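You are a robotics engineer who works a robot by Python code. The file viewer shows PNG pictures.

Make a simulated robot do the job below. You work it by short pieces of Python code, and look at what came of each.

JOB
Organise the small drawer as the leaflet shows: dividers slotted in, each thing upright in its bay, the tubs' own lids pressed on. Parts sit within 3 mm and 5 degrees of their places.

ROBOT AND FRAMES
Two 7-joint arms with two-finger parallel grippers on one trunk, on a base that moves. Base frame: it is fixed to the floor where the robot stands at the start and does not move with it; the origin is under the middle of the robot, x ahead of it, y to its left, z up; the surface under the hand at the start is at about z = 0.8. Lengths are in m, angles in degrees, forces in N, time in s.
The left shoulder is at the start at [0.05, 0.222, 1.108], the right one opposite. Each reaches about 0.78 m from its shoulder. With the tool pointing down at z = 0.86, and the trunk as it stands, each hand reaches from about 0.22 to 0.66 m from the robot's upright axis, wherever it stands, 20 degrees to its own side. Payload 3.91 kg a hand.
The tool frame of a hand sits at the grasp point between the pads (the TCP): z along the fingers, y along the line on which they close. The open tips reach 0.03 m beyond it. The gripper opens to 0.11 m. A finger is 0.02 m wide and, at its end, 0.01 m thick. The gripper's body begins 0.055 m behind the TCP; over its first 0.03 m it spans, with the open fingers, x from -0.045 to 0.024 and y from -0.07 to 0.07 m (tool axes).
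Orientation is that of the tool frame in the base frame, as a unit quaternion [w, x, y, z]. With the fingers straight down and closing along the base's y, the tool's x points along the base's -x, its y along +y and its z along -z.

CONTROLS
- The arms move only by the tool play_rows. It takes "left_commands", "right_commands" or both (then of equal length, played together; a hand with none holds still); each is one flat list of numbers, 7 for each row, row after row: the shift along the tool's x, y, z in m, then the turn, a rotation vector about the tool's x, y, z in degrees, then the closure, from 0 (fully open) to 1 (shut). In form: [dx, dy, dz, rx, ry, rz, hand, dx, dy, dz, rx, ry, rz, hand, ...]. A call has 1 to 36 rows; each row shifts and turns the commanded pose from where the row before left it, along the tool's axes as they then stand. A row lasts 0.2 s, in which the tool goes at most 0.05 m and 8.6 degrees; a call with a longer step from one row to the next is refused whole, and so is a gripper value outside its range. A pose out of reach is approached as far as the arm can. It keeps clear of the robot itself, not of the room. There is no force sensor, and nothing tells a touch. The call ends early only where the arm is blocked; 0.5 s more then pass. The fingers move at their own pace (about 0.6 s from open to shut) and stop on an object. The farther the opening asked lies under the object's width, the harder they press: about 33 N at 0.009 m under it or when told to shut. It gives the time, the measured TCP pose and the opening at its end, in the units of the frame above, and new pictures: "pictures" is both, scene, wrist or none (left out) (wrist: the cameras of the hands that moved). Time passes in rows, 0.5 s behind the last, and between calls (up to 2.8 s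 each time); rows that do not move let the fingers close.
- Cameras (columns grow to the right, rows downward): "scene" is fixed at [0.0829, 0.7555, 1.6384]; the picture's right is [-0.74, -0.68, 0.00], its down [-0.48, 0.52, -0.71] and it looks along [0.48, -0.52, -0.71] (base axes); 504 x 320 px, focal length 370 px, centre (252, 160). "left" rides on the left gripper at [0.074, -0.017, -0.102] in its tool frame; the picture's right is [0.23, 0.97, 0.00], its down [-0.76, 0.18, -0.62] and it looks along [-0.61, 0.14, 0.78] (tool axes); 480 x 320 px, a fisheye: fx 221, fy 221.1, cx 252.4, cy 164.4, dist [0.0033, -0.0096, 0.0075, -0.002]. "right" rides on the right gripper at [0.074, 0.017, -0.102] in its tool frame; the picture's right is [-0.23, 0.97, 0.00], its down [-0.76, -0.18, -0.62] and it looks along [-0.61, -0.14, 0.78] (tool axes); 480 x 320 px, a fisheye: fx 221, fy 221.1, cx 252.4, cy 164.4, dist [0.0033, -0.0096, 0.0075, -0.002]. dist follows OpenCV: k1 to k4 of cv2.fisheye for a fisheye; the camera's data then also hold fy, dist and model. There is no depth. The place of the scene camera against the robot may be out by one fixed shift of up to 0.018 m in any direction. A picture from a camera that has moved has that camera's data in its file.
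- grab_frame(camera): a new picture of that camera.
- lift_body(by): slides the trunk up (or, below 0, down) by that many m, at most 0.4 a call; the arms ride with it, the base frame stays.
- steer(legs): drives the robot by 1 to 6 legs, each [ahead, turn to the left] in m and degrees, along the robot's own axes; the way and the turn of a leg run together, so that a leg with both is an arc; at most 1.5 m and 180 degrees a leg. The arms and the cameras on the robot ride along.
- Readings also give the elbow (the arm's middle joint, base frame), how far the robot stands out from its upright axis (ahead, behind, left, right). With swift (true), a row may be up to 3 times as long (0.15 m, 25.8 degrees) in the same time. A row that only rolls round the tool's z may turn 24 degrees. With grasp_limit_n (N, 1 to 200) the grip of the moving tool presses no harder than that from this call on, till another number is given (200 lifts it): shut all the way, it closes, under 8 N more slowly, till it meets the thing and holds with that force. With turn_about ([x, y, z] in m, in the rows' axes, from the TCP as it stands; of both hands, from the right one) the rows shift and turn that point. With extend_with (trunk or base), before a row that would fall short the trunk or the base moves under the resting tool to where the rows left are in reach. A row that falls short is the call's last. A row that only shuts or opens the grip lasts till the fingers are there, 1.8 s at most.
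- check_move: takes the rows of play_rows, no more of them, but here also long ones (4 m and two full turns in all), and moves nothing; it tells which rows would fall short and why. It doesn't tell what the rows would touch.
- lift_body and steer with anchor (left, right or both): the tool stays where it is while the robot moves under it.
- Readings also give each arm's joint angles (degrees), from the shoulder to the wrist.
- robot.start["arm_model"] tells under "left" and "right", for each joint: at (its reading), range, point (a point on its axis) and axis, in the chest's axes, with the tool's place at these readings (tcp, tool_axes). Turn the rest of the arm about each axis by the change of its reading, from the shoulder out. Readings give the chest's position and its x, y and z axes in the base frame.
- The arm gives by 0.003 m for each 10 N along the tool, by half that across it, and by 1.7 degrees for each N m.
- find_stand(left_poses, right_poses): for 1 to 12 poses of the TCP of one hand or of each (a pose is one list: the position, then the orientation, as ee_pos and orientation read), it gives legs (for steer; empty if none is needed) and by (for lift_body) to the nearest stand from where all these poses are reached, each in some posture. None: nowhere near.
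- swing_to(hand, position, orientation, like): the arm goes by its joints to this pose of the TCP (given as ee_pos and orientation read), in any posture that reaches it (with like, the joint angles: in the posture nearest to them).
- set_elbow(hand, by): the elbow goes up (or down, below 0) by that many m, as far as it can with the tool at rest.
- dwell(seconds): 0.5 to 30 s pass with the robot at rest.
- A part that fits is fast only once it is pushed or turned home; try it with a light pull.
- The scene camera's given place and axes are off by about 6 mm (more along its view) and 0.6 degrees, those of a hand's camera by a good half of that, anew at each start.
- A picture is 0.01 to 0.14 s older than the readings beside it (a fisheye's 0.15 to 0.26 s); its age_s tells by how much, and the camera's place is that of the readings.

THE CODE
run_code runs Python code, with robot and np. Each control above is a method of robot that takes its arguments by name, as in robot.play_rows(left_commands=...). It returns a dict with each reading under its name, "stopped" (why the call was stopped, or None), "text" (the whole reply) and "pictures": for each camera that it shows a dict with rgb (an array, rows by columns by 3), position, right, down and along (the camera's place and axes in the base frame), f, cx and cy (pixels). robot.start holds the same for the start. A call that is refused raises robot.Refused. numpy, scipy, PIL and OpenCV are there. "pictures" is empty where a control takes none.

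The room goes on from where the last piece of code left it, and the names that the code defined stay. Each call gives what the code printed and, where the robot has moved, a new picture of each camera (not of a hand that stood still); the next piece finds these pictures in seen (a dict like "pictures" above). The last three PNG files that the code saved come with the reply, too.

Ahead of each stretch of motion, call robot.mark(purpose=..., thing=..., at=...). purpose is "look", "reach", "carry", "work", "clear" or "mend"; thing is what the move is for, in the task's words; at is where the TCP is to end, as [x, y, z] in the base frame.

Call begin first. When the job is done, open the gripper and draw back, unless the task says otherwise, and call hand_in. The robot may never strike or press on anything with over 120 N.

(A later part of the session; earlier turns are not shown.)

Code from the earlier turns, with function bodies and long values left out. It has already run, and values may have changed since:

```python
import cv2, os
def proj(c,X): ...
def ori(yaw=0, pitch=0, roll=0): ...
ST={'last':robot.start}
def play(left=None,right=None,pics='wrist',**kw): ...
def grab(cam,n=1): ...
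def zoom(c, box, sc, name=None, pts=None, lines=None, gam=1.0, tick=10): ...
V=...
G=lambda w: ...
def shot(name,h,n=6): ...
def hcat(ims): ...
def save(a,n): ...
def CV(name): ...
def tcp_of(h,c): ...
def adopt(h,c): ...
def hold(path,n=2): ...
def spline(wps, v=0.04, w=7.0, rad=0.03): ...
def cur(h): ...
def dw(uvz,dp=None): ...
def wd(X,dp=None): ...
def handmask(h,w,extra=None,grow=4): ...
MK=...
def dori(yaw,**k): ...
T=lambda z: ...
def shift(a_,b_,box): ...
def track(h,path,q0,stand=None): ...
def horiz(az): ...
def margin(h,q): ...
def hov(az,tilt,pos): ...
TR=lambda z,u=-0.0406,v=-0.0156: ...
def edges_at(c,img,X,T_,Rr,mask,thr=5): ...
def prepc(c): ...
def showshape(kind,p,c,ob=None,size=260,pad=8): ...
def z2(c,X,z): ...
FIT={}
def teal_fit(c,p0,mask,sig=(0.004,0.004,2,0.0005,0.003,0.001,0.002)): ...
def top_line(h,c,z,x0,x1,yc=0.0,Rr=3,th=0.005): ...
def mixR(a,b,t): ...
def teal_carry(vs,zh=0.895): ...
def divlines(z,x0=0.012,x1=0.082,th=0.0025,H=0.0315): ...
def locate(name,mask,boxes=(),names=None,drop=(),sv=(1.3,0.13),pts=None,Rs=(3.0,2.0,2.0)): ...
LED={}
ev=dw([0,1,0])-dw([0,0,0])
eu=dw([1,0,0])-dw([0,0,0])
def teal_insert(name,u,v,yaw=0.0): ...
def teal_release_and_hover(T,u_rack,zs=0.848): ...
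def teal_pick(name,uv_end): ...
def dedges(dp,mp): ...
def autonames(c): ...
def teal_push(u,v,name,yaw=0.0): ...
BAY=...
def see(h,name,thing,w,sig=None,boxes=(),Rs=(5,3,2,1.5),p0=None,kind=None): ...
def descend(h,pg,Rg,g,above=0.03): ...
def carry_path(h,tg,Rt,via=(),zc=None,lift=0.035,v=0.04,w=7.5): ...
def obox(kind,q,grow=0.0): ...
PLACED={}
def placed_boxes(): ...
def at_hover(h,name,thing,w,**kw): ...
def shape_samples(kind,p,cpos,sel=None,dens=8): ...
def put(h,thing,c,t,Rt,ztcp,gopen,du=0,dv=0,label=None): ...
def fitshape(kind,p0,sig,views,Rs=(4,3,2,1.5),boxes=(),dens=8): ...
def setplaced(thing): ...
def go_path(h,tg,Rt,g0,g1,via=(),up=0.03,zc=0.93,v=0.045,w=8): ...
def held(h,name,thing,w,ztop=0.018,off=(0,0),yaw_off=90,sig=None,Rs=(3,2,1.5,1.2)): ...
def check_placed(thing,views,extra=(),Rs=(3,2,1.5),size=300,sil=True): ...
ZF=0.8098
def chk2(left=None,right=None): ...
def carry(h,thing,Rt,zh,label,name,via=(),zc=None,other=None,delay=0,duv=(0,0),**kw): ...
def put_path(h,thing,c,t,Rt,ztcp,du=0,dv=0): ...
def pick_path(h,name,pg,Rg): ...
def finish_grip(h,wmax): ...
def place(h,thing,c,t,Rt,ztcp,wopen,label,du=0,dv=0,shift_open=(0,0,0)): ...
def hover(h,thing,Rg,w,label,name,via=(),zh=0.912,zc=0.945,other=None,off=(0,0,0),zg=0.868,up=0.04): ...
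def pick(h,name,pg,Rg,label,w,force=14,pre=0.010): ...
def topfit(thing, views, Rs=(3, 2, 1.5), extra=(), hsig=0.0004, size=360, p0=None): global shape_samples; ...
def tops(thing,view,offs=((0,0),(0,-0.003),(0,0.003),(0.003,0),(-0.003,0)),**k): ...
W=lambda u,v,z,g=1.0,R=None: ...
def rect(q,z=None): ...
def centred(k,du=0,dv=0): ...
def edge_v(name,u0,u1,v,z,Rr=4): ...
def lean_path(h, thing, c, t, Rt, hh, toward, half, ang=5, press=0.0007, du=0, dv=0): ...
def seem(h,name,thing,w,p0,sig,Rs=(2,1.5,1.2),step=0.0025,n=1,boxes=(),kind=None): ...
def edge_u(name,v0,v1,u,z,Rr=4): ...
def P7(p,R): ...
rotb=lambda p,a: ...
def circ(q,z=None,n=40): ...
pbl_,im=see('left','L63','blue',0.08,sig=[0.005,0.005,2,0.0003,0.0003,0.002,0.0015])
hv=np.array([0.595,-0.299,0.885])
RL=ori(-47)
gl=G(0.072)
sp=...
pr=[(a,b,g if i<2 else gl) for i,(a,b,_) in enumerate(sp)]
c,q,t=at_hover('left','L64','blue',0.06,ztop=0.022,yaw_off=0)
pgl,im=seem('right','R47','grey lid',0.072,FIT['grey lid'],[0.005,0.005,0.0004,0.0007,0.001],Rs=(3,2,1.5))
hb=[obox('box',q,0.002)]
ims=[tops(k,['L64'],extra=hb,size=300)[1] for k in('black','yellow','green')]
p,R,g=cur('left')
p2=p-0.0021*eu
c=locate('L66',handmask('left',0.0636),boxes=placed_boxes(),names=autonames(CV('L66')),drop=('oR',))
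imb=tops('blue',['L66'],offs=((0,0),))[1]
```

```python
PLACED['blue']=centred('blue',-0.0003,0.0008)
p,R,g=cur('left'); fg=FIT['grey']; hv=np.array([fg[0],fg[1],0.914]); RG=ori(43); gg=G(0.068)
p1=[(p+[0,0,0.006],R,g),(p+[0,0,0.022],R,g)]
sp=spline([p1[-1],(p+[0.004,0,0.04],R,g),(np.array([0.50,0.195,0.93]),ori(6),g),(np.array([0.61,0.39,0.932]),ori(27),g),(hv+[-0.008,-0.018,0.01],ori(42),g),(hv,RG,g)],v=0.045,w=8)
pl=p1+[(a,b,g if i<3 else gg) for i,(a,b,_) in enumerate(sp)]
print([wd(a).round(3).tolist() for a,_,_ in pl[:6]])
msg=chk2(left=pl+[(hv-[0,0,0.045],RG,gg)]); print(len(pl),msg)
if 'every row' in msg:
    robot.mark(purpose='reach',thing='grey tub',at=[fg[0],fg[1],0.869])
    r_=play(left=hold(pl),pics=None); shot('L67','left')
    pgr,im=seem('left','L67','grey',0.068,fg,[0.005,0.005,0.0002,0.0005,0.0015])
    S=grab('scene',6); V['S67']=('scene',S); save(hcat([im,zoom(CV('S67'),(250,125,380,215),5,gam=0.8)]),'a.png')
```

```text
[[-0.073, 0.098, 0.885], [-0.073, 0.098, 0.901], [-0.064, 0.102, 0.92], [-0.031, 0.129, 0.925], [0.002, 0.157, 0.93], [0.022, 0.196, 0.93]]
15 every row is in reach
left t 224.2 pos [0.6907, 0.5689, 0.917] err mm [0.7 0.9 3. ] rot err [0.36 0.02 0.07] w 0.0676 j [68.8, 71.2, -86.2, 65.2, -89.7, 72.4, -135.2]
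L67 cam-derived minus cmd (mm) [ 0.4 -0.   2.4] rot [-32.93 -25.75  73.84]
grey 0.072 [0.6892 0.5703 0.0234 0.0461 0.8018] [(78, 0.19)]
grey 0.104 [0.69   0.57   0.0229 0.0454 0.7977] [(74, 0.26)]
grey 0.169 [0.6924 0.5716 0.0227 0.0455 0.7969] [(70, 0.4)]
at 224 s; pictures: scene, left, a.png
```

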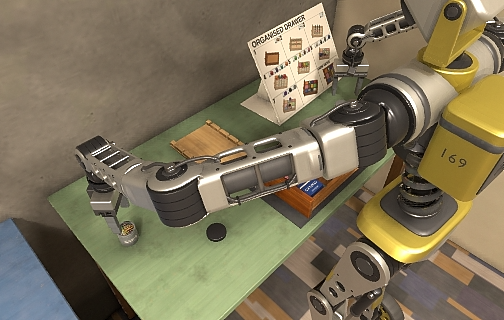

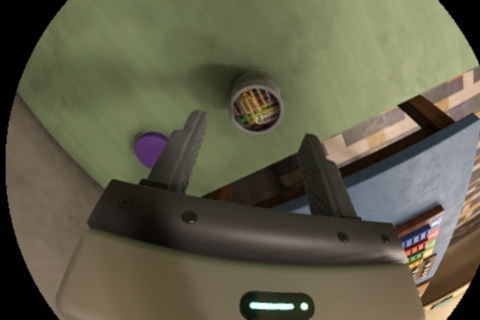

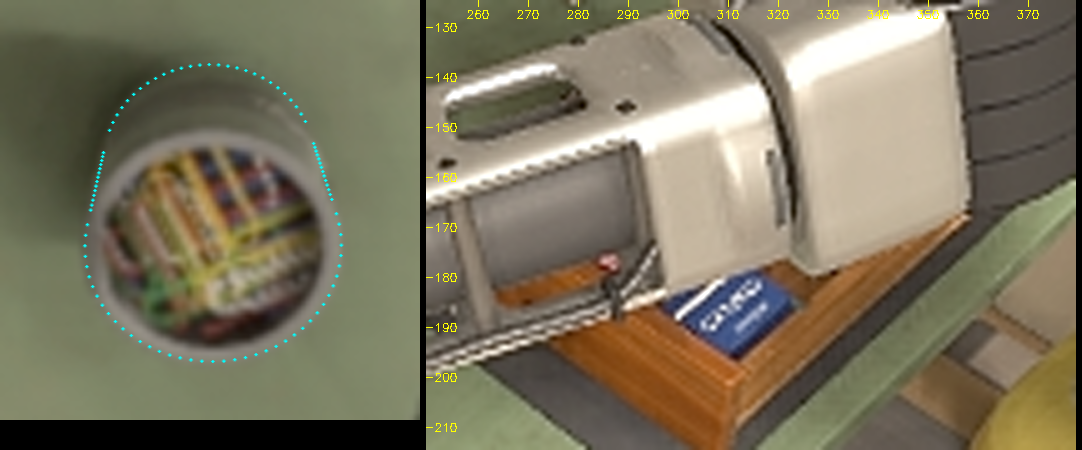

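```python
FIT['grey']=pgr
pgt=np.array([pgr[0],pgr[1],pgr[3]+pgr[4]+0.03-0.008]); pgd=np.array([pgl[0],pgl[1],pgl[4]+0.0315])
pl=pick_path('left','L67',pgt,RG); pr=pick_path('right','R47',pgd,RL)
pl=[(a,b,G(0.057) if i>=len(pl)-3 else g_) for i,(a,b,g_) in enumerate(pl)]; pr=[(a,b,G(0.062) if i>=len(pr)-3 else g_) for i,(a,b,g_) in enumerate(pr)]
msg=chk2(pl,pr); print(msg,len(pl),len(pr))
if 'every row' not in msg: raise Exception()
robot.mark(purpose='reach',thing='grey tub and grey lid',at=list(pgt))
play(left=pl,right=pr,pics=None); r_=play(left=[(pgt,RG,1.0)],right=[(pgd,RL,1.0)],pics=None,grasp_limit_n=16)
finish_grip('left',0.0478); finish_grip('right',0.053)
r_=ST['last']; print(r_['left_width'],r_['right_width'])
if abs(r_['left_width']-0.0466)>0.003: raise Exception('width')
res=carry('left','grey',dori(45),0.933,'grey tub','L68',via=[(0.61,0.39),(0.51,0.205),(0.44,0.095)],zc=0.96,v=0.036)
shot('R48','right')
c,q,t=at_hover('left','L68','grey',0.047,ztop=0.022)
```

```text
adopt: shift [0.4 0.6 2.8] rot [ 0.43  0.07 -0.14]
adopt: shift [ 0.2 -1.   0.5] rot [-0.09 -0.15  0.4 ]
every row is in reach 5 5
left t 225.6 pos [0.689, 0.5699, 0.8693] err mm [-0.2 -0.4 -0.6] rot err [-0.06 -0.15 -0.08] w 0.0577 j [66.8, 67.8, -92.3, 60.0, -85.5, 64.8, -137.6]
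right t 225.6 pos [0.5966, -0.2978, 0.8311] err mm [ 0.4  2.7 -1.9] rot err [-0.11  0.05 -0.18] w 0.0616 j [79.9, 50.0, -116.9, 82.1, -92.3, 55.0, -106.4]
left t 226.7 pos [0.689, 0.5699, 0.8693] err mm [-0.2 -0.4 -0.6] rot err [-0.06 -0.15 -0.08] w 0.0458 j [66.7, 67.8, -92.2, 60.0, -85.5, 64.8, -137.7]
right t 226.7 pos [0.5966, -0.2978, 0.8311] err mm [ 0.4  2.7 -1.9] rot err [-0.11  0.05 -0.18] w 0.0526 j [80.0, 50.0, -116.9, 82.1, -92.4, 55.0, -106.3]
0.0458 0.0526
21 every row is in reach
left t 231.4 pos [0.4256, 0.0728, 0.9343] err mm [ 1.7 -2.1  1.3] rot err [-0.11 -0.04  0.34] w 0.0458 j [66.7, 18.7, -96.5, 127.7, -116.0, 92.7, -19.3]
L68 cam-derived minus cmd (mm) [ 1.5 -2.1  0.4] rot [-32.58 -25.77  73.5 ]
R48 cam-derived minus cmd (mm) [-0.6  2.  -1.7] rot [-27.25 -34.58  99.05]
grey held: top centre in tool (mm) [ 0.4 -0.1 21.5]  size [0.0236 0.046 ] [(61, 0.14)]
L68 d [ 1.52  0.09 -0.49 -0.02 -0.06  0.04] sd [0.46 0.51 0.52] {'oF': (11, 0.1), 'oN': (31, 0.5), 'oR': (22, 0.4), 'iN': (25, -0.2), 'cN+0': (7, -0.6), 'cN+1': (8, -0.2), 'cN+3': (1, 0.9), 't0+': (32, -0.5), 't0-': (30, 0.2), 't1+': (31, -0.2), 't1-': (18, 0.1)} 
  TCP in drawer [-0.0711  0.0293  0.934 ] yaw 45.06 tilt [ 0.09 -0.12]
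  top centre in drawer [-0.0713  0.029   0.9125] bay (-0.0714, 0.0305)
at 231 s; pictures: scene, right, left, a.png
```

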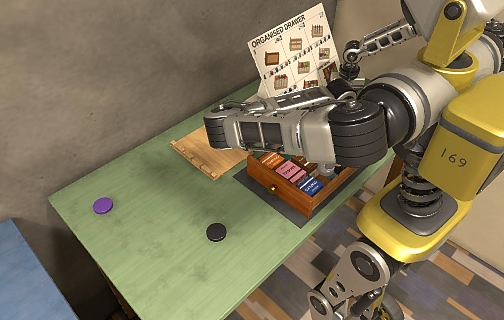

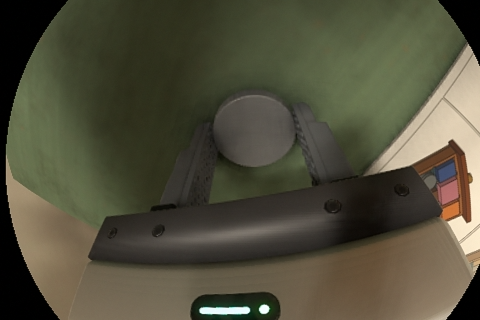

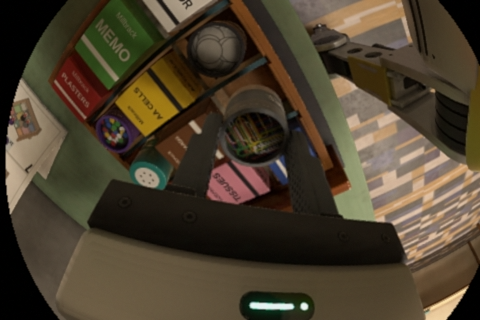

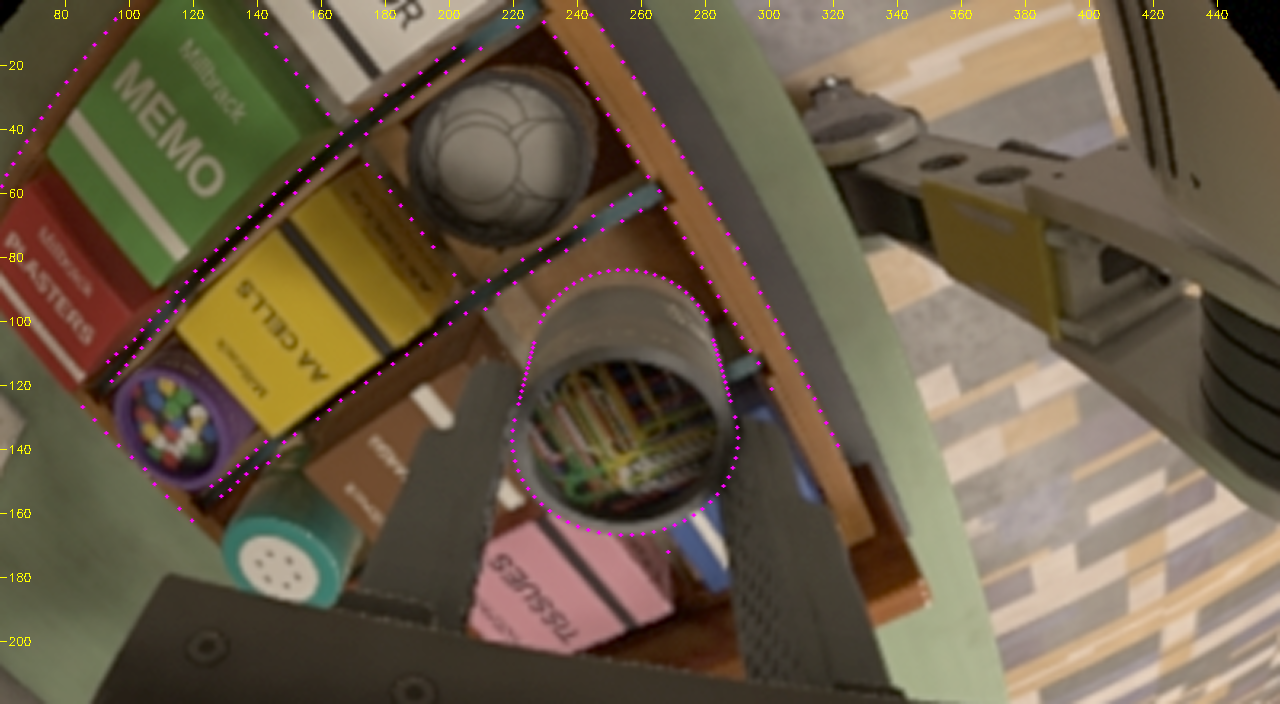

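```python
hb=[obox('cyl',q,0.002)]
ims=[tops(k,['L68'],extra=hb,size=250)[1] for k in('black','yellow','green','purple','red')]; save(hcat(ims),'b.png')
res=place('left','grey',c,t,dori(45),0.8777,0.0505,'grey tub')
shot('L69','left'); c=locate('L69',handmask('left',0.0505),boxes=placed_boxes(),names=autonames(CV('L69')))
img=tops('grey',['L69'],offs=((0,0),(0.0015,0),(0,0.0015),(-0.0015,0),(0,-0.0015)))[1]
save(hcat([img,zoom(c,(150,10,380,200),3.6,gam=0.7,lines=[circ(centred('grey')),circ(centred('black'))],pts=np.vstack([o[:,1:3] for o in LED['L69'].values()]),tick=20)]),'a.png')
```

```text
black ['L68'] off bay (mm) [ 1.  -0.3] +- [0.2 0.2]  top 0.8559 [(47, 0.22)]
yellow ['L68'] off bay (mm) [2.2 1.3] +- [0.3 0.2] yaw -0.0 top 0.8611 [(48, 0.2)]
green ['L68'] off bay (mm) [-0.9  1.3] +- [0.3 0.2] yaw 0.6 top 0.8604 [(45, 0.08)]
purple ['L68'] off bay (mm) [1.9 0.5] +- [0.5 0.3]  top 0.8560 [(48, 0.21)]
red ['L68'] off bay (mm) [-0.5 -6.5] +- [0.5 0.4] yaw -0.3 top 0.8594 [(40, 0.08)]
adopt: shift [ 0.2 -1.2  1. ] rot [ 0.09 -0.12  0.06]
left t 233.1 pos [0.4257, 0.0732, 0.8804] err mm [ 1.5 -2.   2.7] rot err [-0.17 -0.19  0.19] w 0.0458 j [62.0, 19.2, -102.4, 122.3, -124.1, 87.0, -22.2]
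left t 234.0 pos [0.4245, 0.0736, 0.8775] err mm [ 0.3 -1.6 -0.2] rot err [-0.02 -0.26  0.19] w 0.051 j [61.7, 19.3, -102.8, 122.0, -124.5, 86.7, -22.2]
L69 cam-derived minus cmd (mm) [ 0.4 -0.6 -1.4] rot [-32.54 -25.8   73.59]
L69 d [ 1.21 -0.57  0.31 -0.01 -0.03  0.01] sd [0.33 0.39 0.35] {'oF': (2, 0.6), 'bN': (29, 0.1), 'iN': (24, 0.1), 'cN+0': (4, -0.6), 'cN+1': (12, 0.0), 'cN+2': (5, -0.6), 'cN+3': (4, 0.2), 't0+': (23, -0.3), 't0-': (38, 0.4), 't1+': (8, -0.4), 't2+': (2, 0.1), 't2-': (1, -0.4)} 
  TCP in drawer [-0.0717  0.0308  0.8758] yaw 45.01 tilt [ 0.05 -0.11]
grey ['L69'] off bay (mm) [1.3 0.5] +- [0.3 0.3]  top 0.8561 [(31, 0.25)]
at 234 s; pictures: scene, left, b.png, a.png
```

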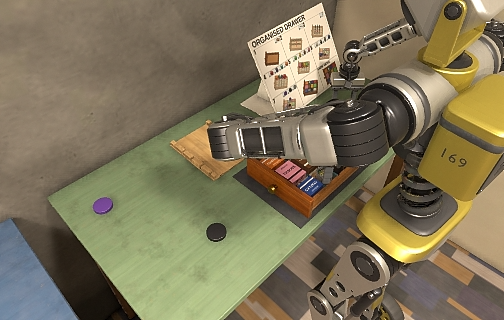

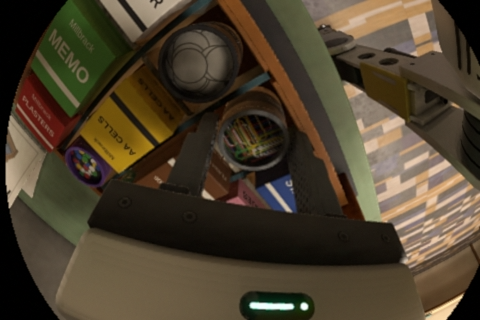

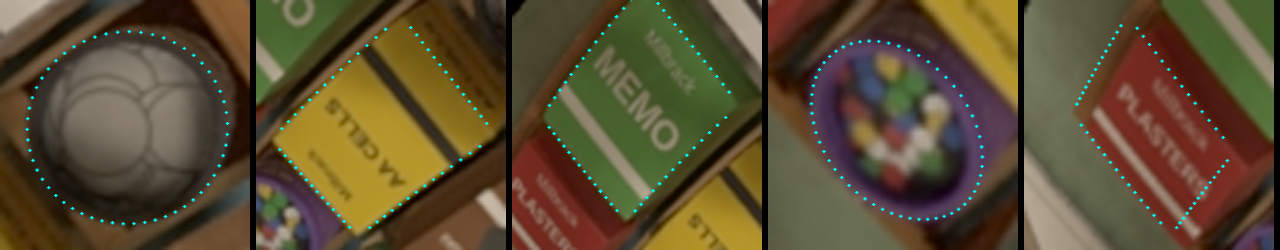

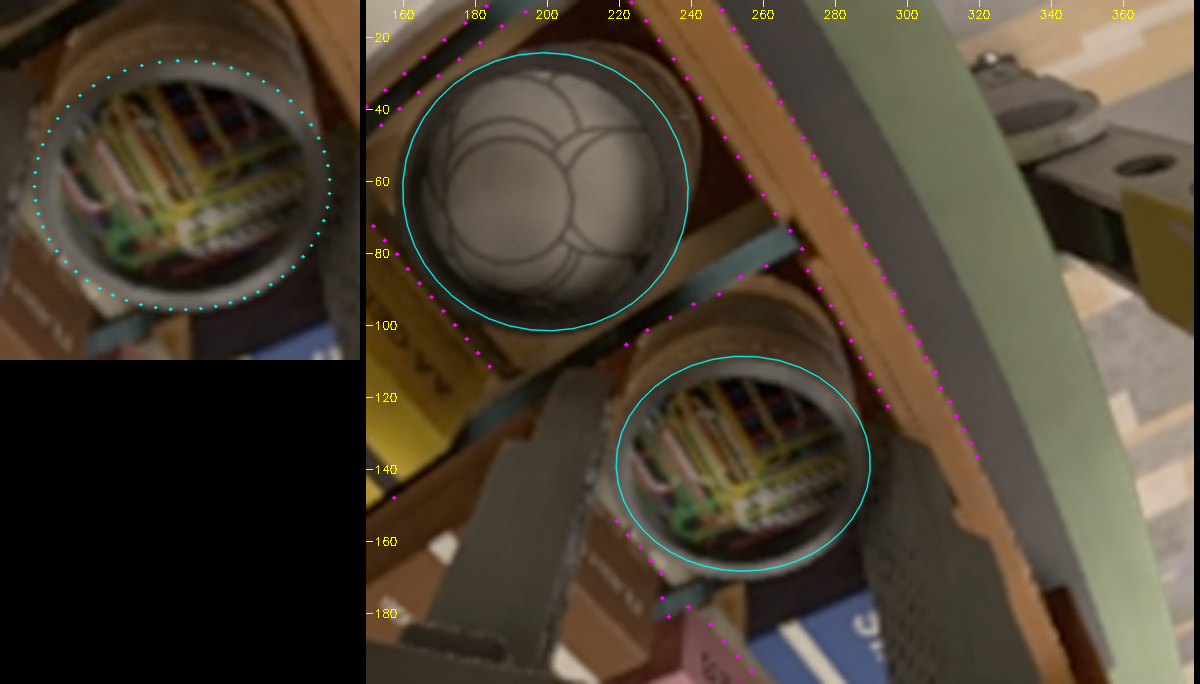

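```python
PLACED['grey']=centred('grey',0.0008,0.0003); PLACED['black']=centred('black',0.0007,-0.0006)
BAY['grey lid']=BAY['grey']; BAY['black lid']=BAY['black']; BAY['purple lid']=BAY['purple']
p,R,g=cur('left'); fl=FIT['black lid']; hv=np.array([fl[0],fl[1],0.885]); RK=dori(45); gk=G(0.072)
p1=[(p+[0,0,0.006],R,g),(p+[0,0,0.022],R,g)]
sp=spline([p1[-1],(p+[0.004,0.004,0.04],R,g),(np.array([0.495,0.19,0.926]),RK,g),(np.array([0.525,0.30,0.922]),RK,g),(hv+[0,-0.012,0.012],RK,g),(hv,RK,g)],v=0.045,w=8)
pl=p1+[(a,b,g if i<2 else gk) for i,(a,b,_) in enumerate(sp)]
print([wd(a).round(3).tolist() for a,_,_ in pl])
res=carry('right','grey lid',dori(-45),0.925,'grey lid','R49',via=[(0.535,-0.19),(0.45,0.0)],zc=0.93,other=pl,v=0.036)
shot('L70','left')
FIT['grey lid'][2:4]=[0.026,0.0105]
c,q,t=at_hover('right','R49','grey lid',0.0526,ztop=0.020)
```

```text
[[-0.071, 0.031, 0.884], [-0.071, 0.031, 0.9], [-0.066, 0.038, 0.918], [-0.046, 0.074, 0.921], [-0.026, 0.11, 0.923], [-0.006, 0.146, 0.926], [0.004, 0.185, 0.925], [0.013, 0.225, 0.923], [0.021, 0.265, 0.92], [0.022, 0.305, 0.909], [0.024, 0.344, 0.898], [0.024, 0.362, 0.885]]
17 every row is in reach
left t 237.9 pos [0.5308, 0.4003, 0.8829] err mm [-1.2 -1.7 -2.1] rot err [-0.17 -0.19  0.19] w 0.0717 j [68.0, 84.4, -102.2, 120.8, -111.1, 62.2, -87.2]
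right t 237.9 pos [0.427, 0.0778, 0.9251] err mm [3.1 2.9 0.1] rot err [ 0.24  0.27 -0.53] w 0.0526 j [81.2, 5.6, -108.7, 118.7, -107.1, 77.2, -23.8]
R49 cam-derived minus cmd (mm) [3.7 2.4 0.6] rot [-26.82 -34.67  99.26]
L70 cam-derived minus cmd (mm) [ 0.1 -0.  -3.2] rot [-32.39 -25.88  73.48]
grey lid held: top centre in tool (mm) [ 0.   0.5 19.1]  size [0.0261 0.0105] [(43, 0.18)]
R49 d [ 0.22 -1.73 -0.32  0.02 -0.01 -0.01] sd [0.42 0.53 0.55] {'oF': (10, 0.5), 'oN': (25, 0.0), 'iN': (21, 0.1), 'cN+0': (1, -0.6), 'cN+1': (1, -0.1), 'cN+3': (12, -0.3), 't0+': (1, 0.7), 't0-': (1, 0.2), 't2+': (31, -0.3), 't2-': (22, 0.0)} 
  TCP in drawer [-0.0696  0.0342  0.9245] yaw -45.45 tilt [0.06 0.38]
  top centre in drawer [-0.0694  0.0346  0.9054] bay (-0.0714, 0.0305)
at 238 s; pictures: scene, right, left, a.png
```

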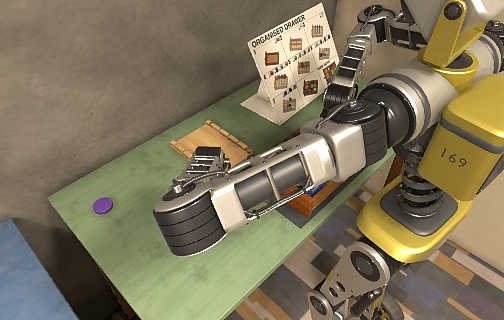

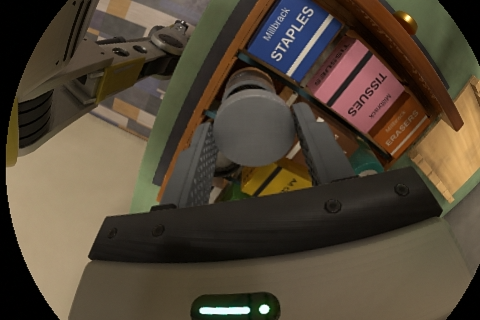

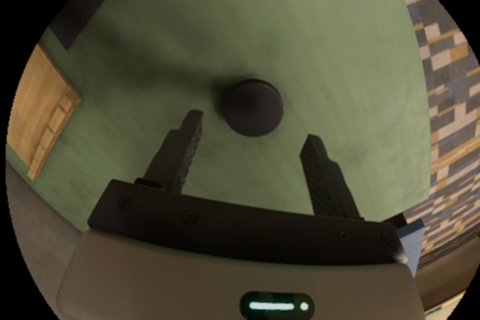

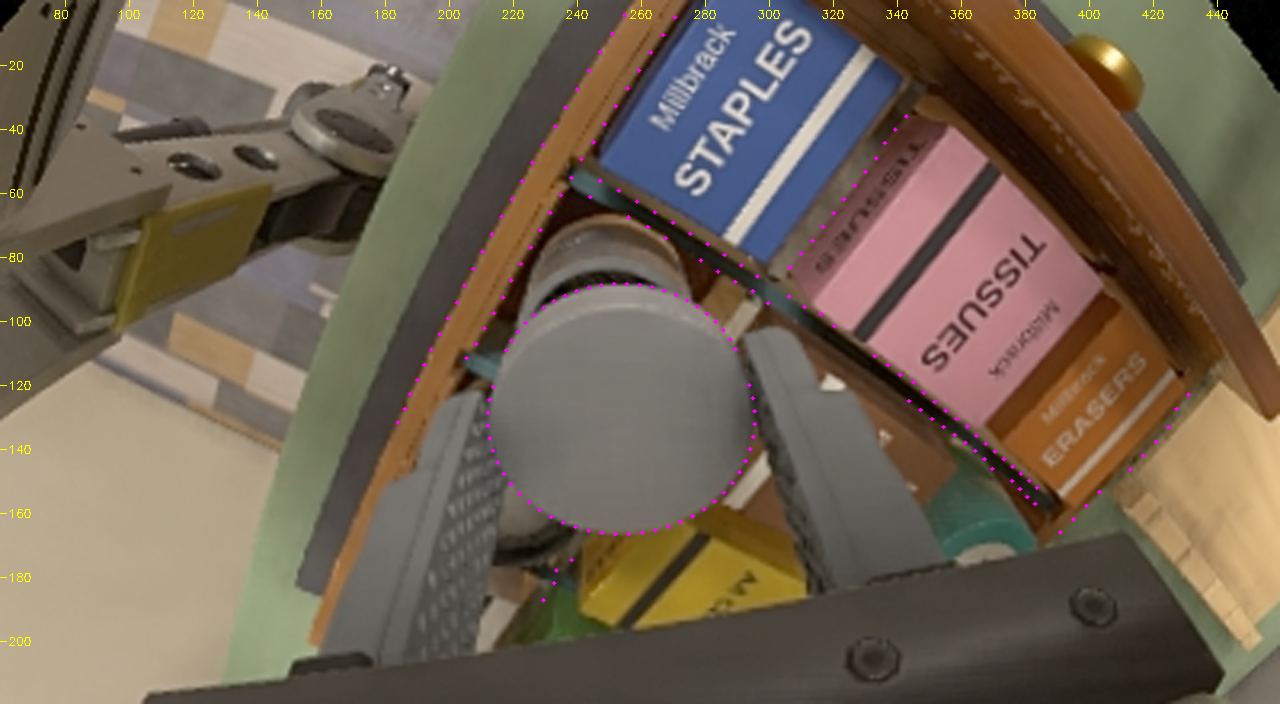

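```python
pt,Rt_=tcp_of('right',c); top=pt+Rt_.apply(t); ql=q.copy(); ql[:2]=top[:2]; ql[4]=top[2]-q[3]
X,_,_=shape_samples('cyl',ql,c['position'],dens=12); mk=handmask('right',0.0526,extra=[proj(c,X)],grow=2); MK['R49']=mk
qt,imt=topfit('grey',['R49'],Rs=(2,1.5,1.2))
ims=[tops(k,['R49'],size=250)[1] for k in('blue','pink','orange')]
save(hcat([imt]+ims),'b.png')
qg_=centred('grey'); 
save(hcat([zoom(c,(205,55,305,135),6.3,gam=0.7,lines=[circ(qg_),circ(qg_,ZF)]),zoom(c,(205,55,305,135),6.3,gam=0.7)]),'a.png')
pbl2,im2=seem('left','L70','black lid',0.072,FIT['black lid'],[0.005,0.005,0.0004,0.0005,0.001],Rs=(3,2,1.5)); save(im2,'c.png')
```

```text
grey ['R49'] off bay (mm) [ 0.5 -0.8] +- [0.4 0.4]  top 0.8559 [(16, 0.24)]
blue ['R49'] off bay (mm) [-0.8 -2.7] +- [0.2 0.2] yaw 0.2 top 0.8539 [(41, 0.07)]
pink ['R49'] off bay (mm) [0.9 2.4] +- [0.3 0.3] yaw -0.2 top 0.8569 [(36, 0.06)]
orange ['R49'] off bay (mm) [ 0.4 -0.1] +- [0.5 0.2] yaw 0.0 top 0.8544 [(48, 0.31)]
black lid 0.057 [0.5343 0.4019 0.0259 0.0104 0.8013] [(57, 0.11)]
black lid 0.058 [0.5342 0.4019 0.0259 0.0104 0.8013] [(56, 0.11)]
black lid 0.058 [0.5342 0.402  0.0259 0.0104 0.8012] [(56, 0.11)]
at 238 s; pictures: b.png, a.png, c.png
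```

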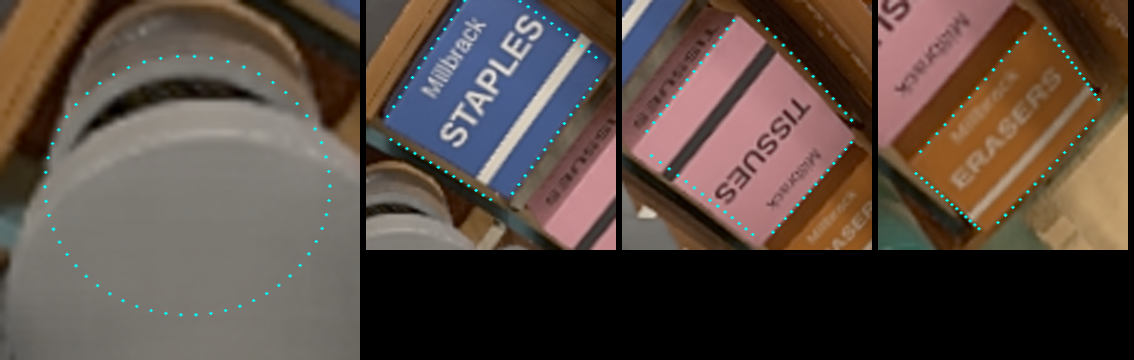

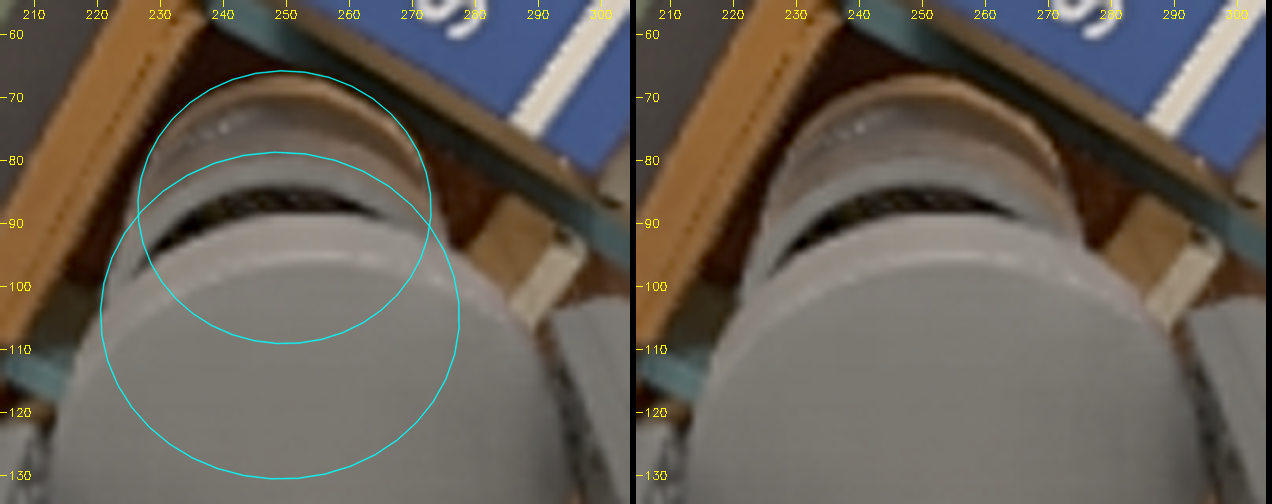

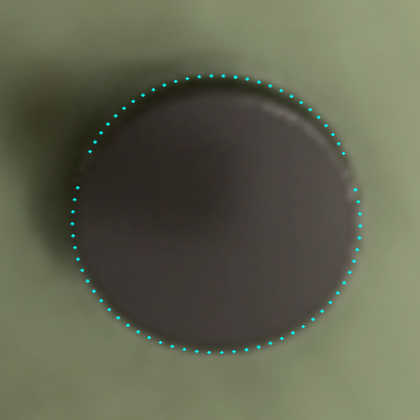

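```python
FIT['black lid']=pbl2; TL=t.copy(); TG=(0.0005,-0.0003)
pr=put_path('right','grey lid',c,TL,dori(-45),0.8888,du=TG[0],dv=TG[1])
pgd=np.array([pbl2[0],pbl2[1],pbl2[4]+0.0325]); pl=pick_path('left','L70',pgd,RK); pl=[(a,b,G(0.062) if i>=len(pl)-3 else g_) for i,(a,b,g_) in enumerate(pl)]
msg=chk2(pl,pr); print(msg,len(pl),len(pr))
if 'every row' not in msg: raise Exception()
robot.mark(purpose='carry',thing='grey lid',at=list(pr[-1][0]))
play(left=pl,right=pr,pics=None); r_=play(left=[(pgd,RK,1.0)],right=[pr[-1]],pics=None,grasp_limit_n=30); finish_grip('left',0.053)
shot('R50','right'); shot('L71','left')
c,q,t=at_hover('right','R50','grey lid',0.0526,ztop=0.019)
```

```text
adopt: shift [ 1.9  3.7 -0.5] rot [ 0.06  0.38 -0.45]
adopt: shift [ 0.3 -0.1 -3.2] rot [-0.09 -0.19  0.11]
every row is in reach 5 5
left t 239.2 pos [0.5345, 0.4002, 0.8354] err mm [ 0.2 -1.7  1.6] rot err [0.28 0.23 0.08] w 0.0619 j [62.7, 78.5, -104.5, 114.0, -115.1, 55.9, -85.0]
right t 239.2 pos [0.4247, 0.0725, 0.8907] err mm [ 0.6 -1.8  1.9] rot err [ 0.07 -0.41  0.09] w 0.0526 j [77.9, 5.7, -113.2, 116.7, -112.9, 74.5, -24.0]
left t 240.2 pos [0.5343, 0.4001, 0.8353] err mm [ 0.  -1.8  1.5] rot err [0.17 0.19 0.08] w 0.0522 j [62.7, 78.5, -104.6, 114.0, -115.2, 55.9, -85.0]
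right t 240.2 pos [0.4247, 0.0725, 0.8906] err mm [ 0.6 -1.8  1.8] rot err [ 0.12 -0.3  -0.02] w 0.0522 j [77.8, 5.7, -113.2, 116.7, -112.8, 74.5, -24.2]
R50 cam-derived minus cmd (mm) [-0.7 -1.5  1.7] rot [-27.74 -34.31  98.73]
L71 cam-derived minus cmd (mm) [ 0.2 -1.7  1. ] rot [-32.76 -25.61  73.62]
grey lid held: top centre in tool (mm) [ 0.5  0.6 18.3]  size [0.0261 0.0106] [(44, 0.2)]
R50 d [ 0.22 -1.38  0.14  0.03 -0.02  0.17] sd [0.36 0.44 0.5 ] {'oF': (7, 0.3), 'oN': (23, 0.2), 'iN': (20, 0.2), 'cN+1': (4, -0.4), 'cN+3': (15, -0.0), 't2+': (30, -0.2), 't2-': (22, 0.2)} 
  TCP in drawer [-0.0714  0.0297  0.8896] yaw -44.90 tilt [ 0.16 -0.38]
  top centre in drawer [-0.0712  0.0306  0.8713] bay (-0.0714, 0.0305)
at 240 s; pictures: scene, right, left, a.png
```

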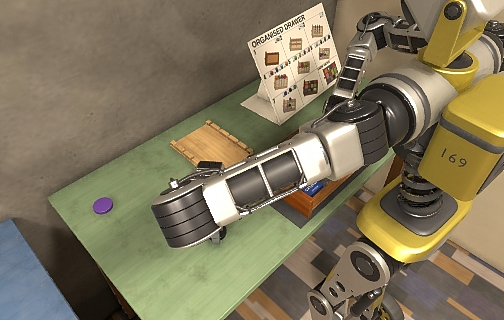

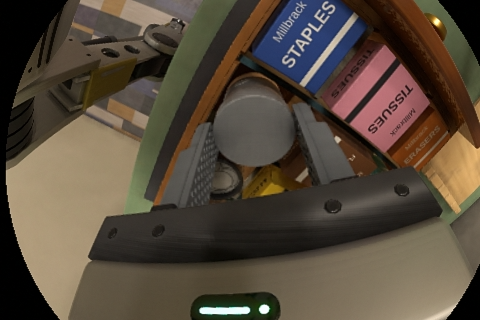

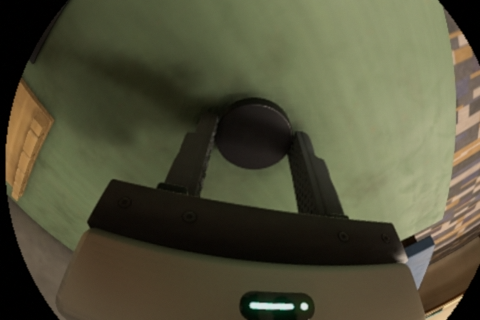

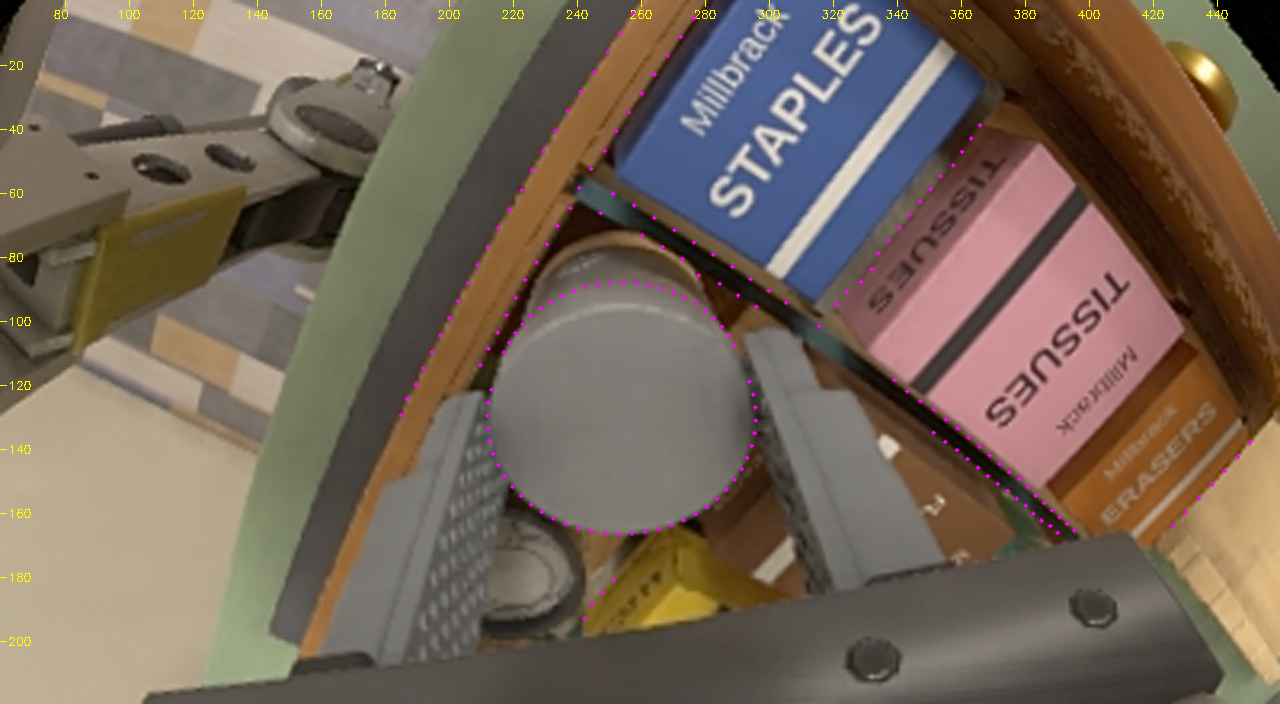

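```python
adopt('right',c); p,R,g=cur('right'); Rt=dori(-45); xy=(dw([BAY['grey'][0]+TG[0],BAY['grey'][1]+TG[1],0])-Rt.apply(TL))[:2]; print((xy-p[:2])*1000)
Z=lambda z,g=1.0:(np.r_[xy,z],Rt,g)
robot.mark(purpose='work',thing='grey lid',at=list(Z(0.876)[0]))
r_=play(right=[Z(0.886),Z(0.882),Z(0.878),Z(0.8745),Z(0.871)],pics=None); shot('R51','right')
c,q,t=at_hover('right','R51','grey lid',0.0526,ztop=0.019)
```

```text
adopt: shift [-0.2 -0.2  0.8] rot [ 0.16 -0.38  0.1 ]
[0.174  0.1826]
right t 241.5 pos [0.4253, 0.0747, 0.8829] err mm [ 1.2  0.4 11.9] rot err [-0.05 -0.11  0.09] w 0.0525 j [76.8, 5.1, -113.8, 115.1, -113.4, 74.0, -24.6]
R51 cam-derived minus cmd (mm) [-0.6  0.2 11.3] rot [-27.51 -34.54  98.63]
grey lid held: top centre in tool (mm) [ 0.3  0.5 18.3]  size [0.0261 0.0105] [(45, 0.16)]
R51 d [ 0.63 -1.41 -0.4   0.02 -0.    0.06] sd [0.35 0.42 0.55] {'oN': (22, -0.0), 'iN': (11, 0.2), 'cN+1': (3, -0.3), 'cN+3': (16, 0.1), 't2+': (12, -0.3), 't2-': (16, 0.4)} 
  TCP in drawer [-0.0716  0.0316  0.8819] yaw -44.81 tilt [-0.06 -0.11]
  top centre in drawer [-0.0714  0.0321  0.8636] bay (-0.0714, 0.0305)
at 241 s; pictures: scene, right, a.png
```

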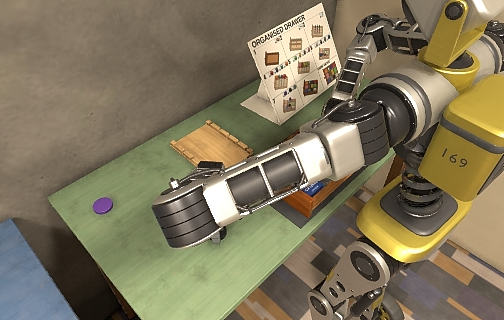

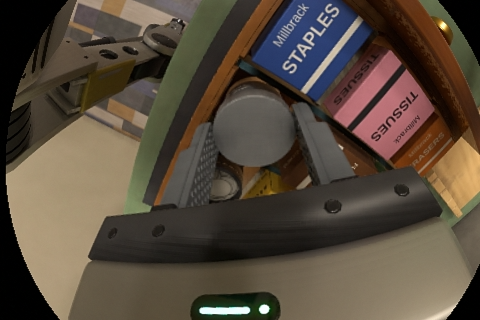

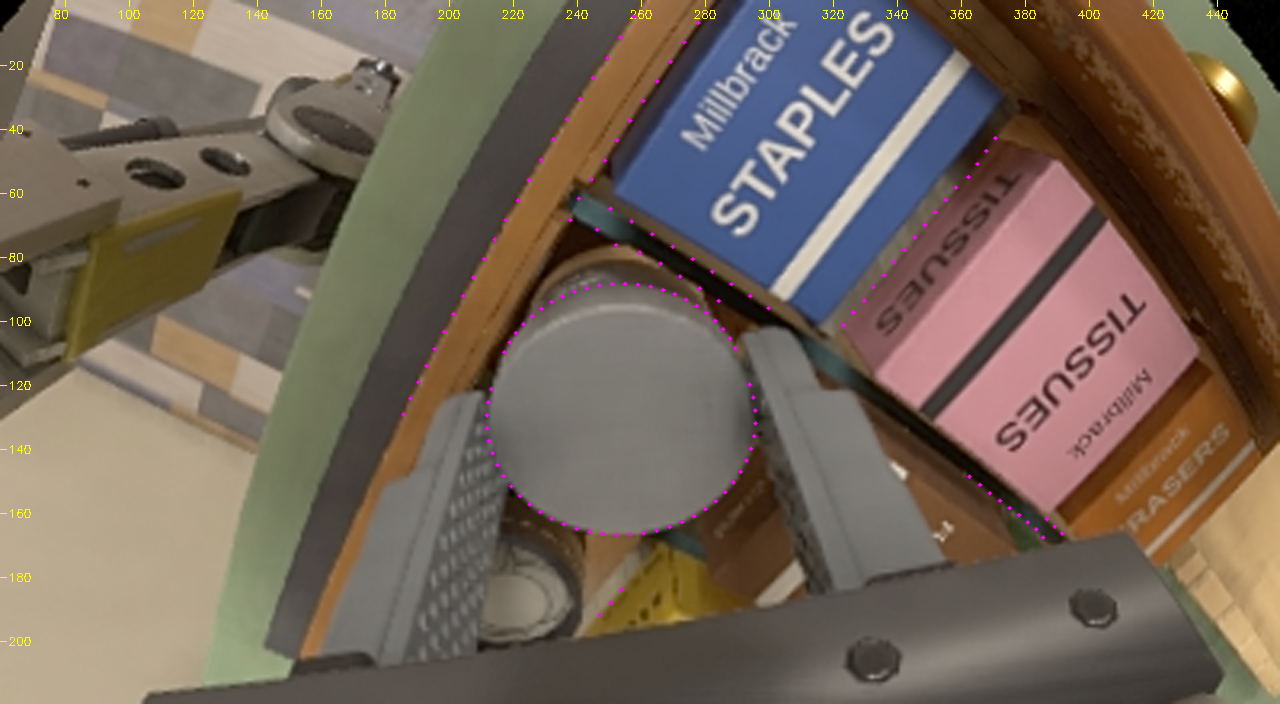

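```python
robot.mark(purpose='work',thing='grey lid',at=list(Z(0.889)[0]))
r_=play(right=hold([Z(0.878),Z(0.884),Z(0.889)],1),pics=None); shot('R52','right')
c=locate('R52',handmask('right',0.0526,extra=[proj(CV('R52'),shape_samples('cyl',np.r_[tcp_of('right',CV('R52'))[0][:2],0.026,0.0105,tcp_of('right',CV('R52'))[0][2]-0.029],CV('R52')['position'],dens=12)[0])]),boxes=placed_boxes(),names=autonames(CV('R52')))
save(hcat([zoom(CV(n),(205,55,305,135),4.2,gam=0.7) for n in('R50','R51','R52')]),'a.png')
```

```text
right t 242.4 pos [0.4255, 0.0748, 0.8896] err mm [1.4 0.5 0.6] rot err [-0.21  0.09 -0.02] w 0.0519 j [77.7, 5.4, -113.1, 116.1, -112.2, 74.7, -24.6]
R52 cam-derived minus cmd (mm) [ 1.  -0.1  0.4] rot [-27.28 -34.85  98.53]
R52 d [-0.2  -2.45  0.46  0.04 -0.    0.09] sd [0.35 0.44 0.49] {'oF': (7, 0.3), 'oN': (23, 0.1), 'iN': (17, 0.4), 'cN+1': (5, -0.6), 'cN+3': (15, -0.1), 't2+': (14, -0.1), 't2-': (18, 0.2)} 
  TCP in drawer [-0.0713  0.0307  0.8878] yaw -44.87 tilt [-0.28  0.12]
at 242 s; pictures: scene, right, a.png
```

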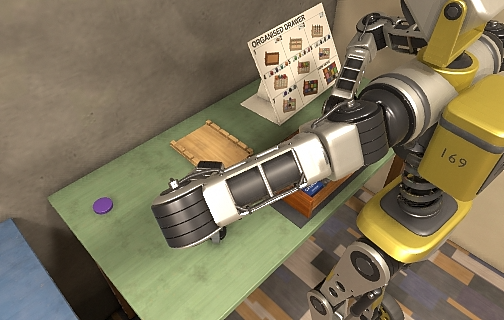

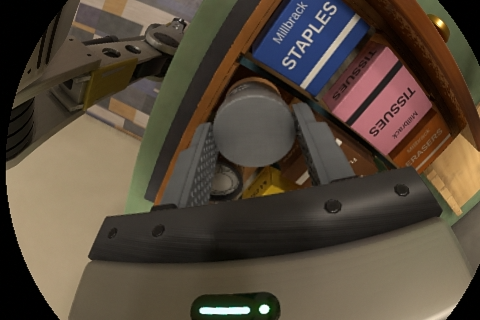

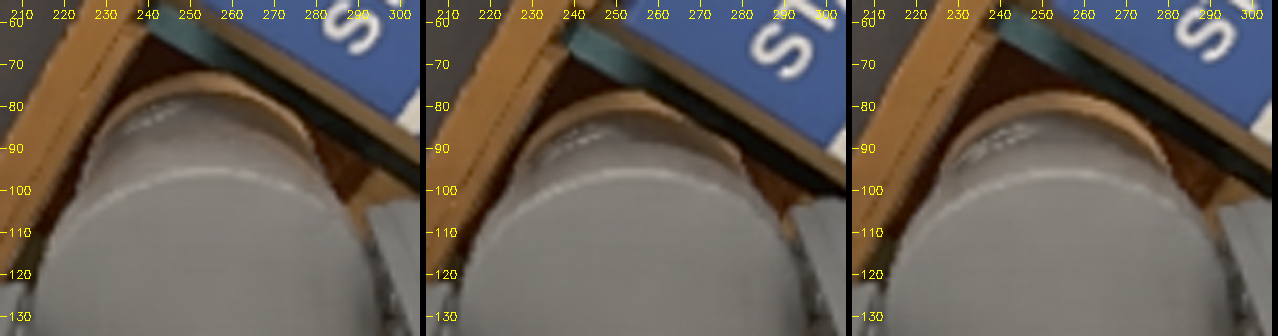

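```python
xy=xy-0.0006*ev[:2]-0.0002*eu[:2]
robot.mark(purpose='carry',thing='grey tub with its lid',at=list(Z(0.8815)[0]))
r_=play(right=[Z(0.885),Z(0.8812)],pics=None)
robot.mark(purpose='clear',thing='grey lid',at=[0.43,-0.25,0.96])
r_=play(right=[Z(0.8812,G(0.0565))],pics=None)
PLACED['grey']=centred('grey'); PLACED['grey'][2:4]=[0.026,0.0532]
p,R,g=cur('right'); RR=ori(-35)
p1=[(p+[0,0,0.006],R,g),(p+[0,0,0.022],R,g)]
sp=spline([p1[-1],(p+[0,-0.008,0.04],R,g),(np.array([0.425,-0.08,0.945]),ori(-42),g),(np.array([0.43,-0.26,0.96]),RR,g)],v=0.045)
pr=p1+[(a,b,g if i<2 else G(0.08)) for i,(a,b,_) in enumerate(sp)]
res=carry('left','black lid',dori(45),0.925,'black lid','L72',via=[(0.52,0.29),(0.49,0.17),(0.44,0.055)],zc=0.932,other=pr,v=0.036)
FIT['black lid'][2:4]=[0.026,0.0105]
c,q,t=at_hover('left','L72','black lid',0.0522,ztop=0.022)
```

```text
right t 243.0 pos [0.4252, 0.0726, 0.8822] err mm [ 1.4 -1.1  1. ] rot err [ 0.    0.   -0.02] w 0.0519 j [77.0, 5.5, -113.8, 115.6, -113.4, 74.0, -24.6]
right t 243.6 pos [0.4248, 0.0734, 0.8816] err mm [ 1.  -0.3  0.4] rot err [ 0.06 -0.15 -0.02] w 0.0562 j [76.9, 5.5, -114.0, 115.5, -113.6, 73.9, -24.5]
17 every row is in reach
left t 247.5 pos [0.4214, 0.0136, 0.9272] err mm [-0.1 -0.4  2.2] rot err [-0.45  0.19  0.19] w 0.0522 j [67.2, 7.1, -96.7, 116.8, -114.4, 91.6, -18.5]
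right t 247.5 pos [0.4306, -0.2599, 0.9601] err mm [0.6 0.1 0.1] rot err [ 0.07  0.22 -0.02] w 0.0801 j [102.4, 82.9, -123.4, 134.4, -103.8, 74.2, -100.0]
L72 cam-derived minus cmd (mm) [ 0.5 -1.3  1.8] rot [-32.23 -25.59  73.59]
black lid held: top centre in tool (mm) [ 0.1 -0.8 22.2]  size [0.026  0.0105] [(42, 0.17)]
L72 d [ 3.06  1.33  0.64 -0.03 -0.01  0.06] sd [0.47 0.55 0.55] {'oF': (4, 0.1), 'oR': (33, 0.3), 'bN': (29, 0.2), 'iN': (22, 0.3), 'cN+0': (6, -0.6), 'cN+1': (1, -0.4), 'cN+3': (3, -0.3), 't0+': (32, -0.3), 't0-': (14, -0.1)} 
  TCP in drawer [-0.0729 -0.0293  0.9268] yaw 45.04 tilt [-0.21  0.09]
  top centre in drawer [-0.0724 -0.03    0.9046] bay (-0.0714, -0.0305)
at 248 s; pictures: scene, right, left, a.png
```

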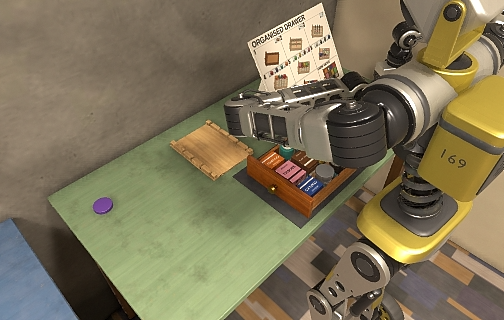

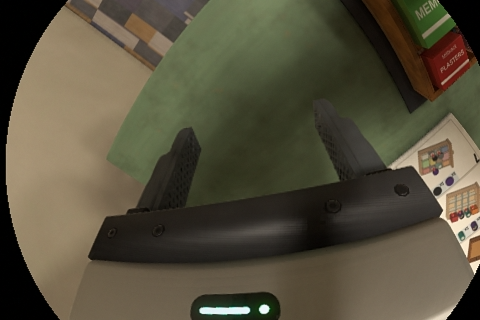

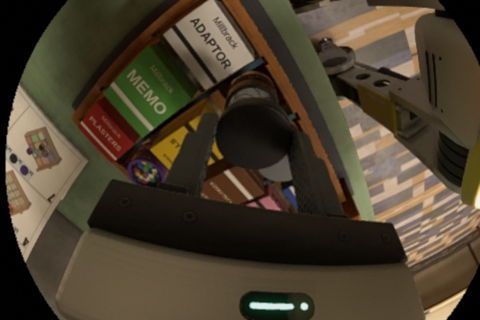

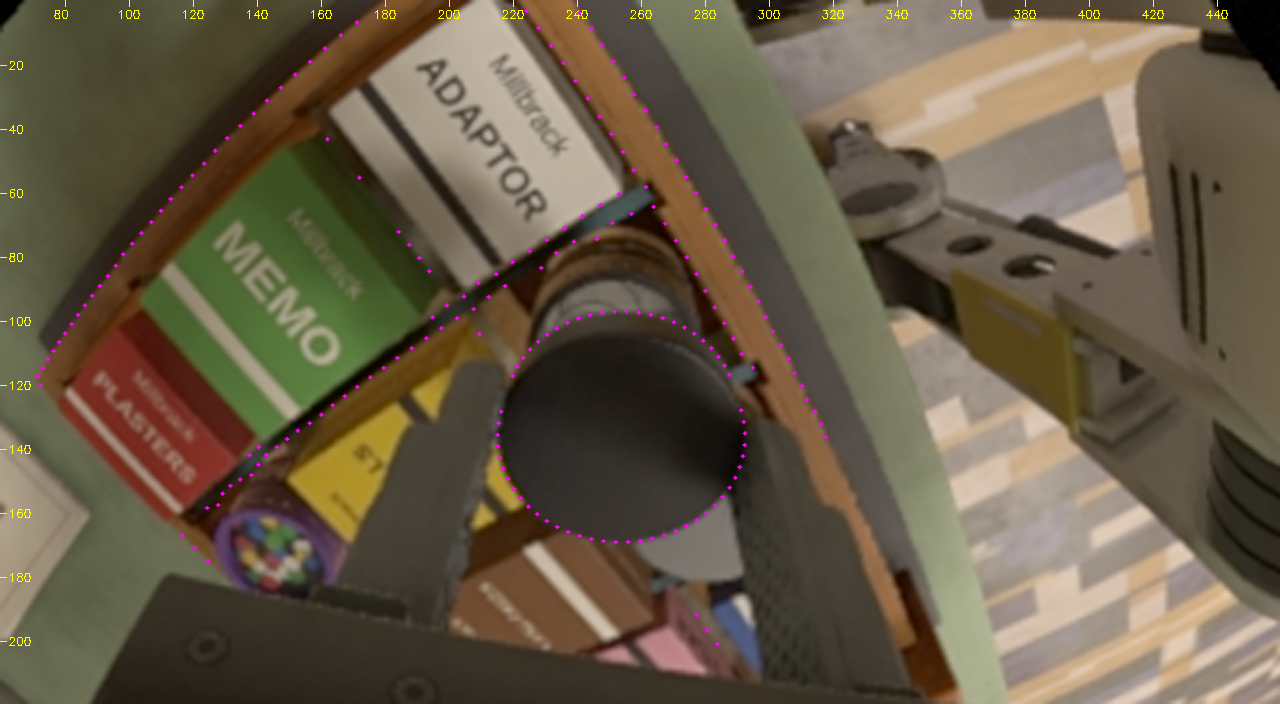

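```python
def lidmask(h,name,t,w):
    c_=CV(name); pt,Rt_=tcp_of(h,c_); top=pt+Rt_.apply(t); X=shape_samples('cyl',np.r_[top[:2],0.026,0.0105,top[2]-0.0105],c_['position'],dens=12)[0]
    return handmask(h,w,extra=[proj(c_,X)],grow=2)
MK['L72']=lidmask('left','L72',t,0.0522)
qt,imt=topfit('black',['L72'],Rs=(2,1.5,1.2)); qb_=centred('black',0.0008,-0.0005)
save(hcat([imt,zoom(c,(205,55,305,135),4.5,gam=0.6,lines=[circ(qb_),circ(qb_,ZF)]),zoom(c,(205,55,305,135),4.5,gam=0.6)]),'b.png')
TL=t.copy(); TG=(0.0008,-0.0005)
pl=put_path('left','black lid',c,TL,dori(45),0.8918,du=TG[0],dv=TG[1])
robot.mark(purpose='carry',thing='black lid',at=list(pl[-1][0]))
r_=play(left=hold(pl,2),pics=None); shot('L73','left')
c,q,t=at_hover('left','L73','black lid',0.0522,ztop=0.022)
```

```text
black ['L72'] off bay (mm) [0.7 0. ] +- [0.3 0.4]  top 0.8558 [(18, 0.07)]
adopt: shift [-1.4  1.3  1.8] rot [-0.21  0.09  0.04]
left t 249.0 pos [0.4224, 0.0122, 0.8937] err mm [ 0.6 -1.9  1.9] rot err [ 0.24  0.34 -0.28] w 0.0522 j [64.6, 7.0, -100.4, 113.0, -118.1, 88.2, -20.8]
L73 cam-derived minus cmd (mm) [ 1.  -1.2  1.2] rot [-32.64 -25.65  74.02]
black lid held: top centre in tool (mm) [ 0.2 -0.5 21.6]  size [0.026  0.0105] [(35, 0.25)]
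L73 d [ 0.73 -0.22 -0.11 -0.02 -0.05  0.04] sd [0.4  0.49 0.52] {'oF': (1, 0.1), 'oR': (38, 0.2), 'bN': (28, 0.2), 'iN': (21, 0.0), 'cN+0': (2, -1.0), 't0+': (24, -0.4), 't0-': (2, 0.2)} 
  TCP in drawer [-0.0707 -0.0313  0.893 ] yaw 44.64 tilt [0.18 0.16]
  top centre in drawer [-0.0706 -0.0318  0.8714] bay (-0.0714, -0.0305)
at 249 s; pictures: scene, left, b.png, a.png
```

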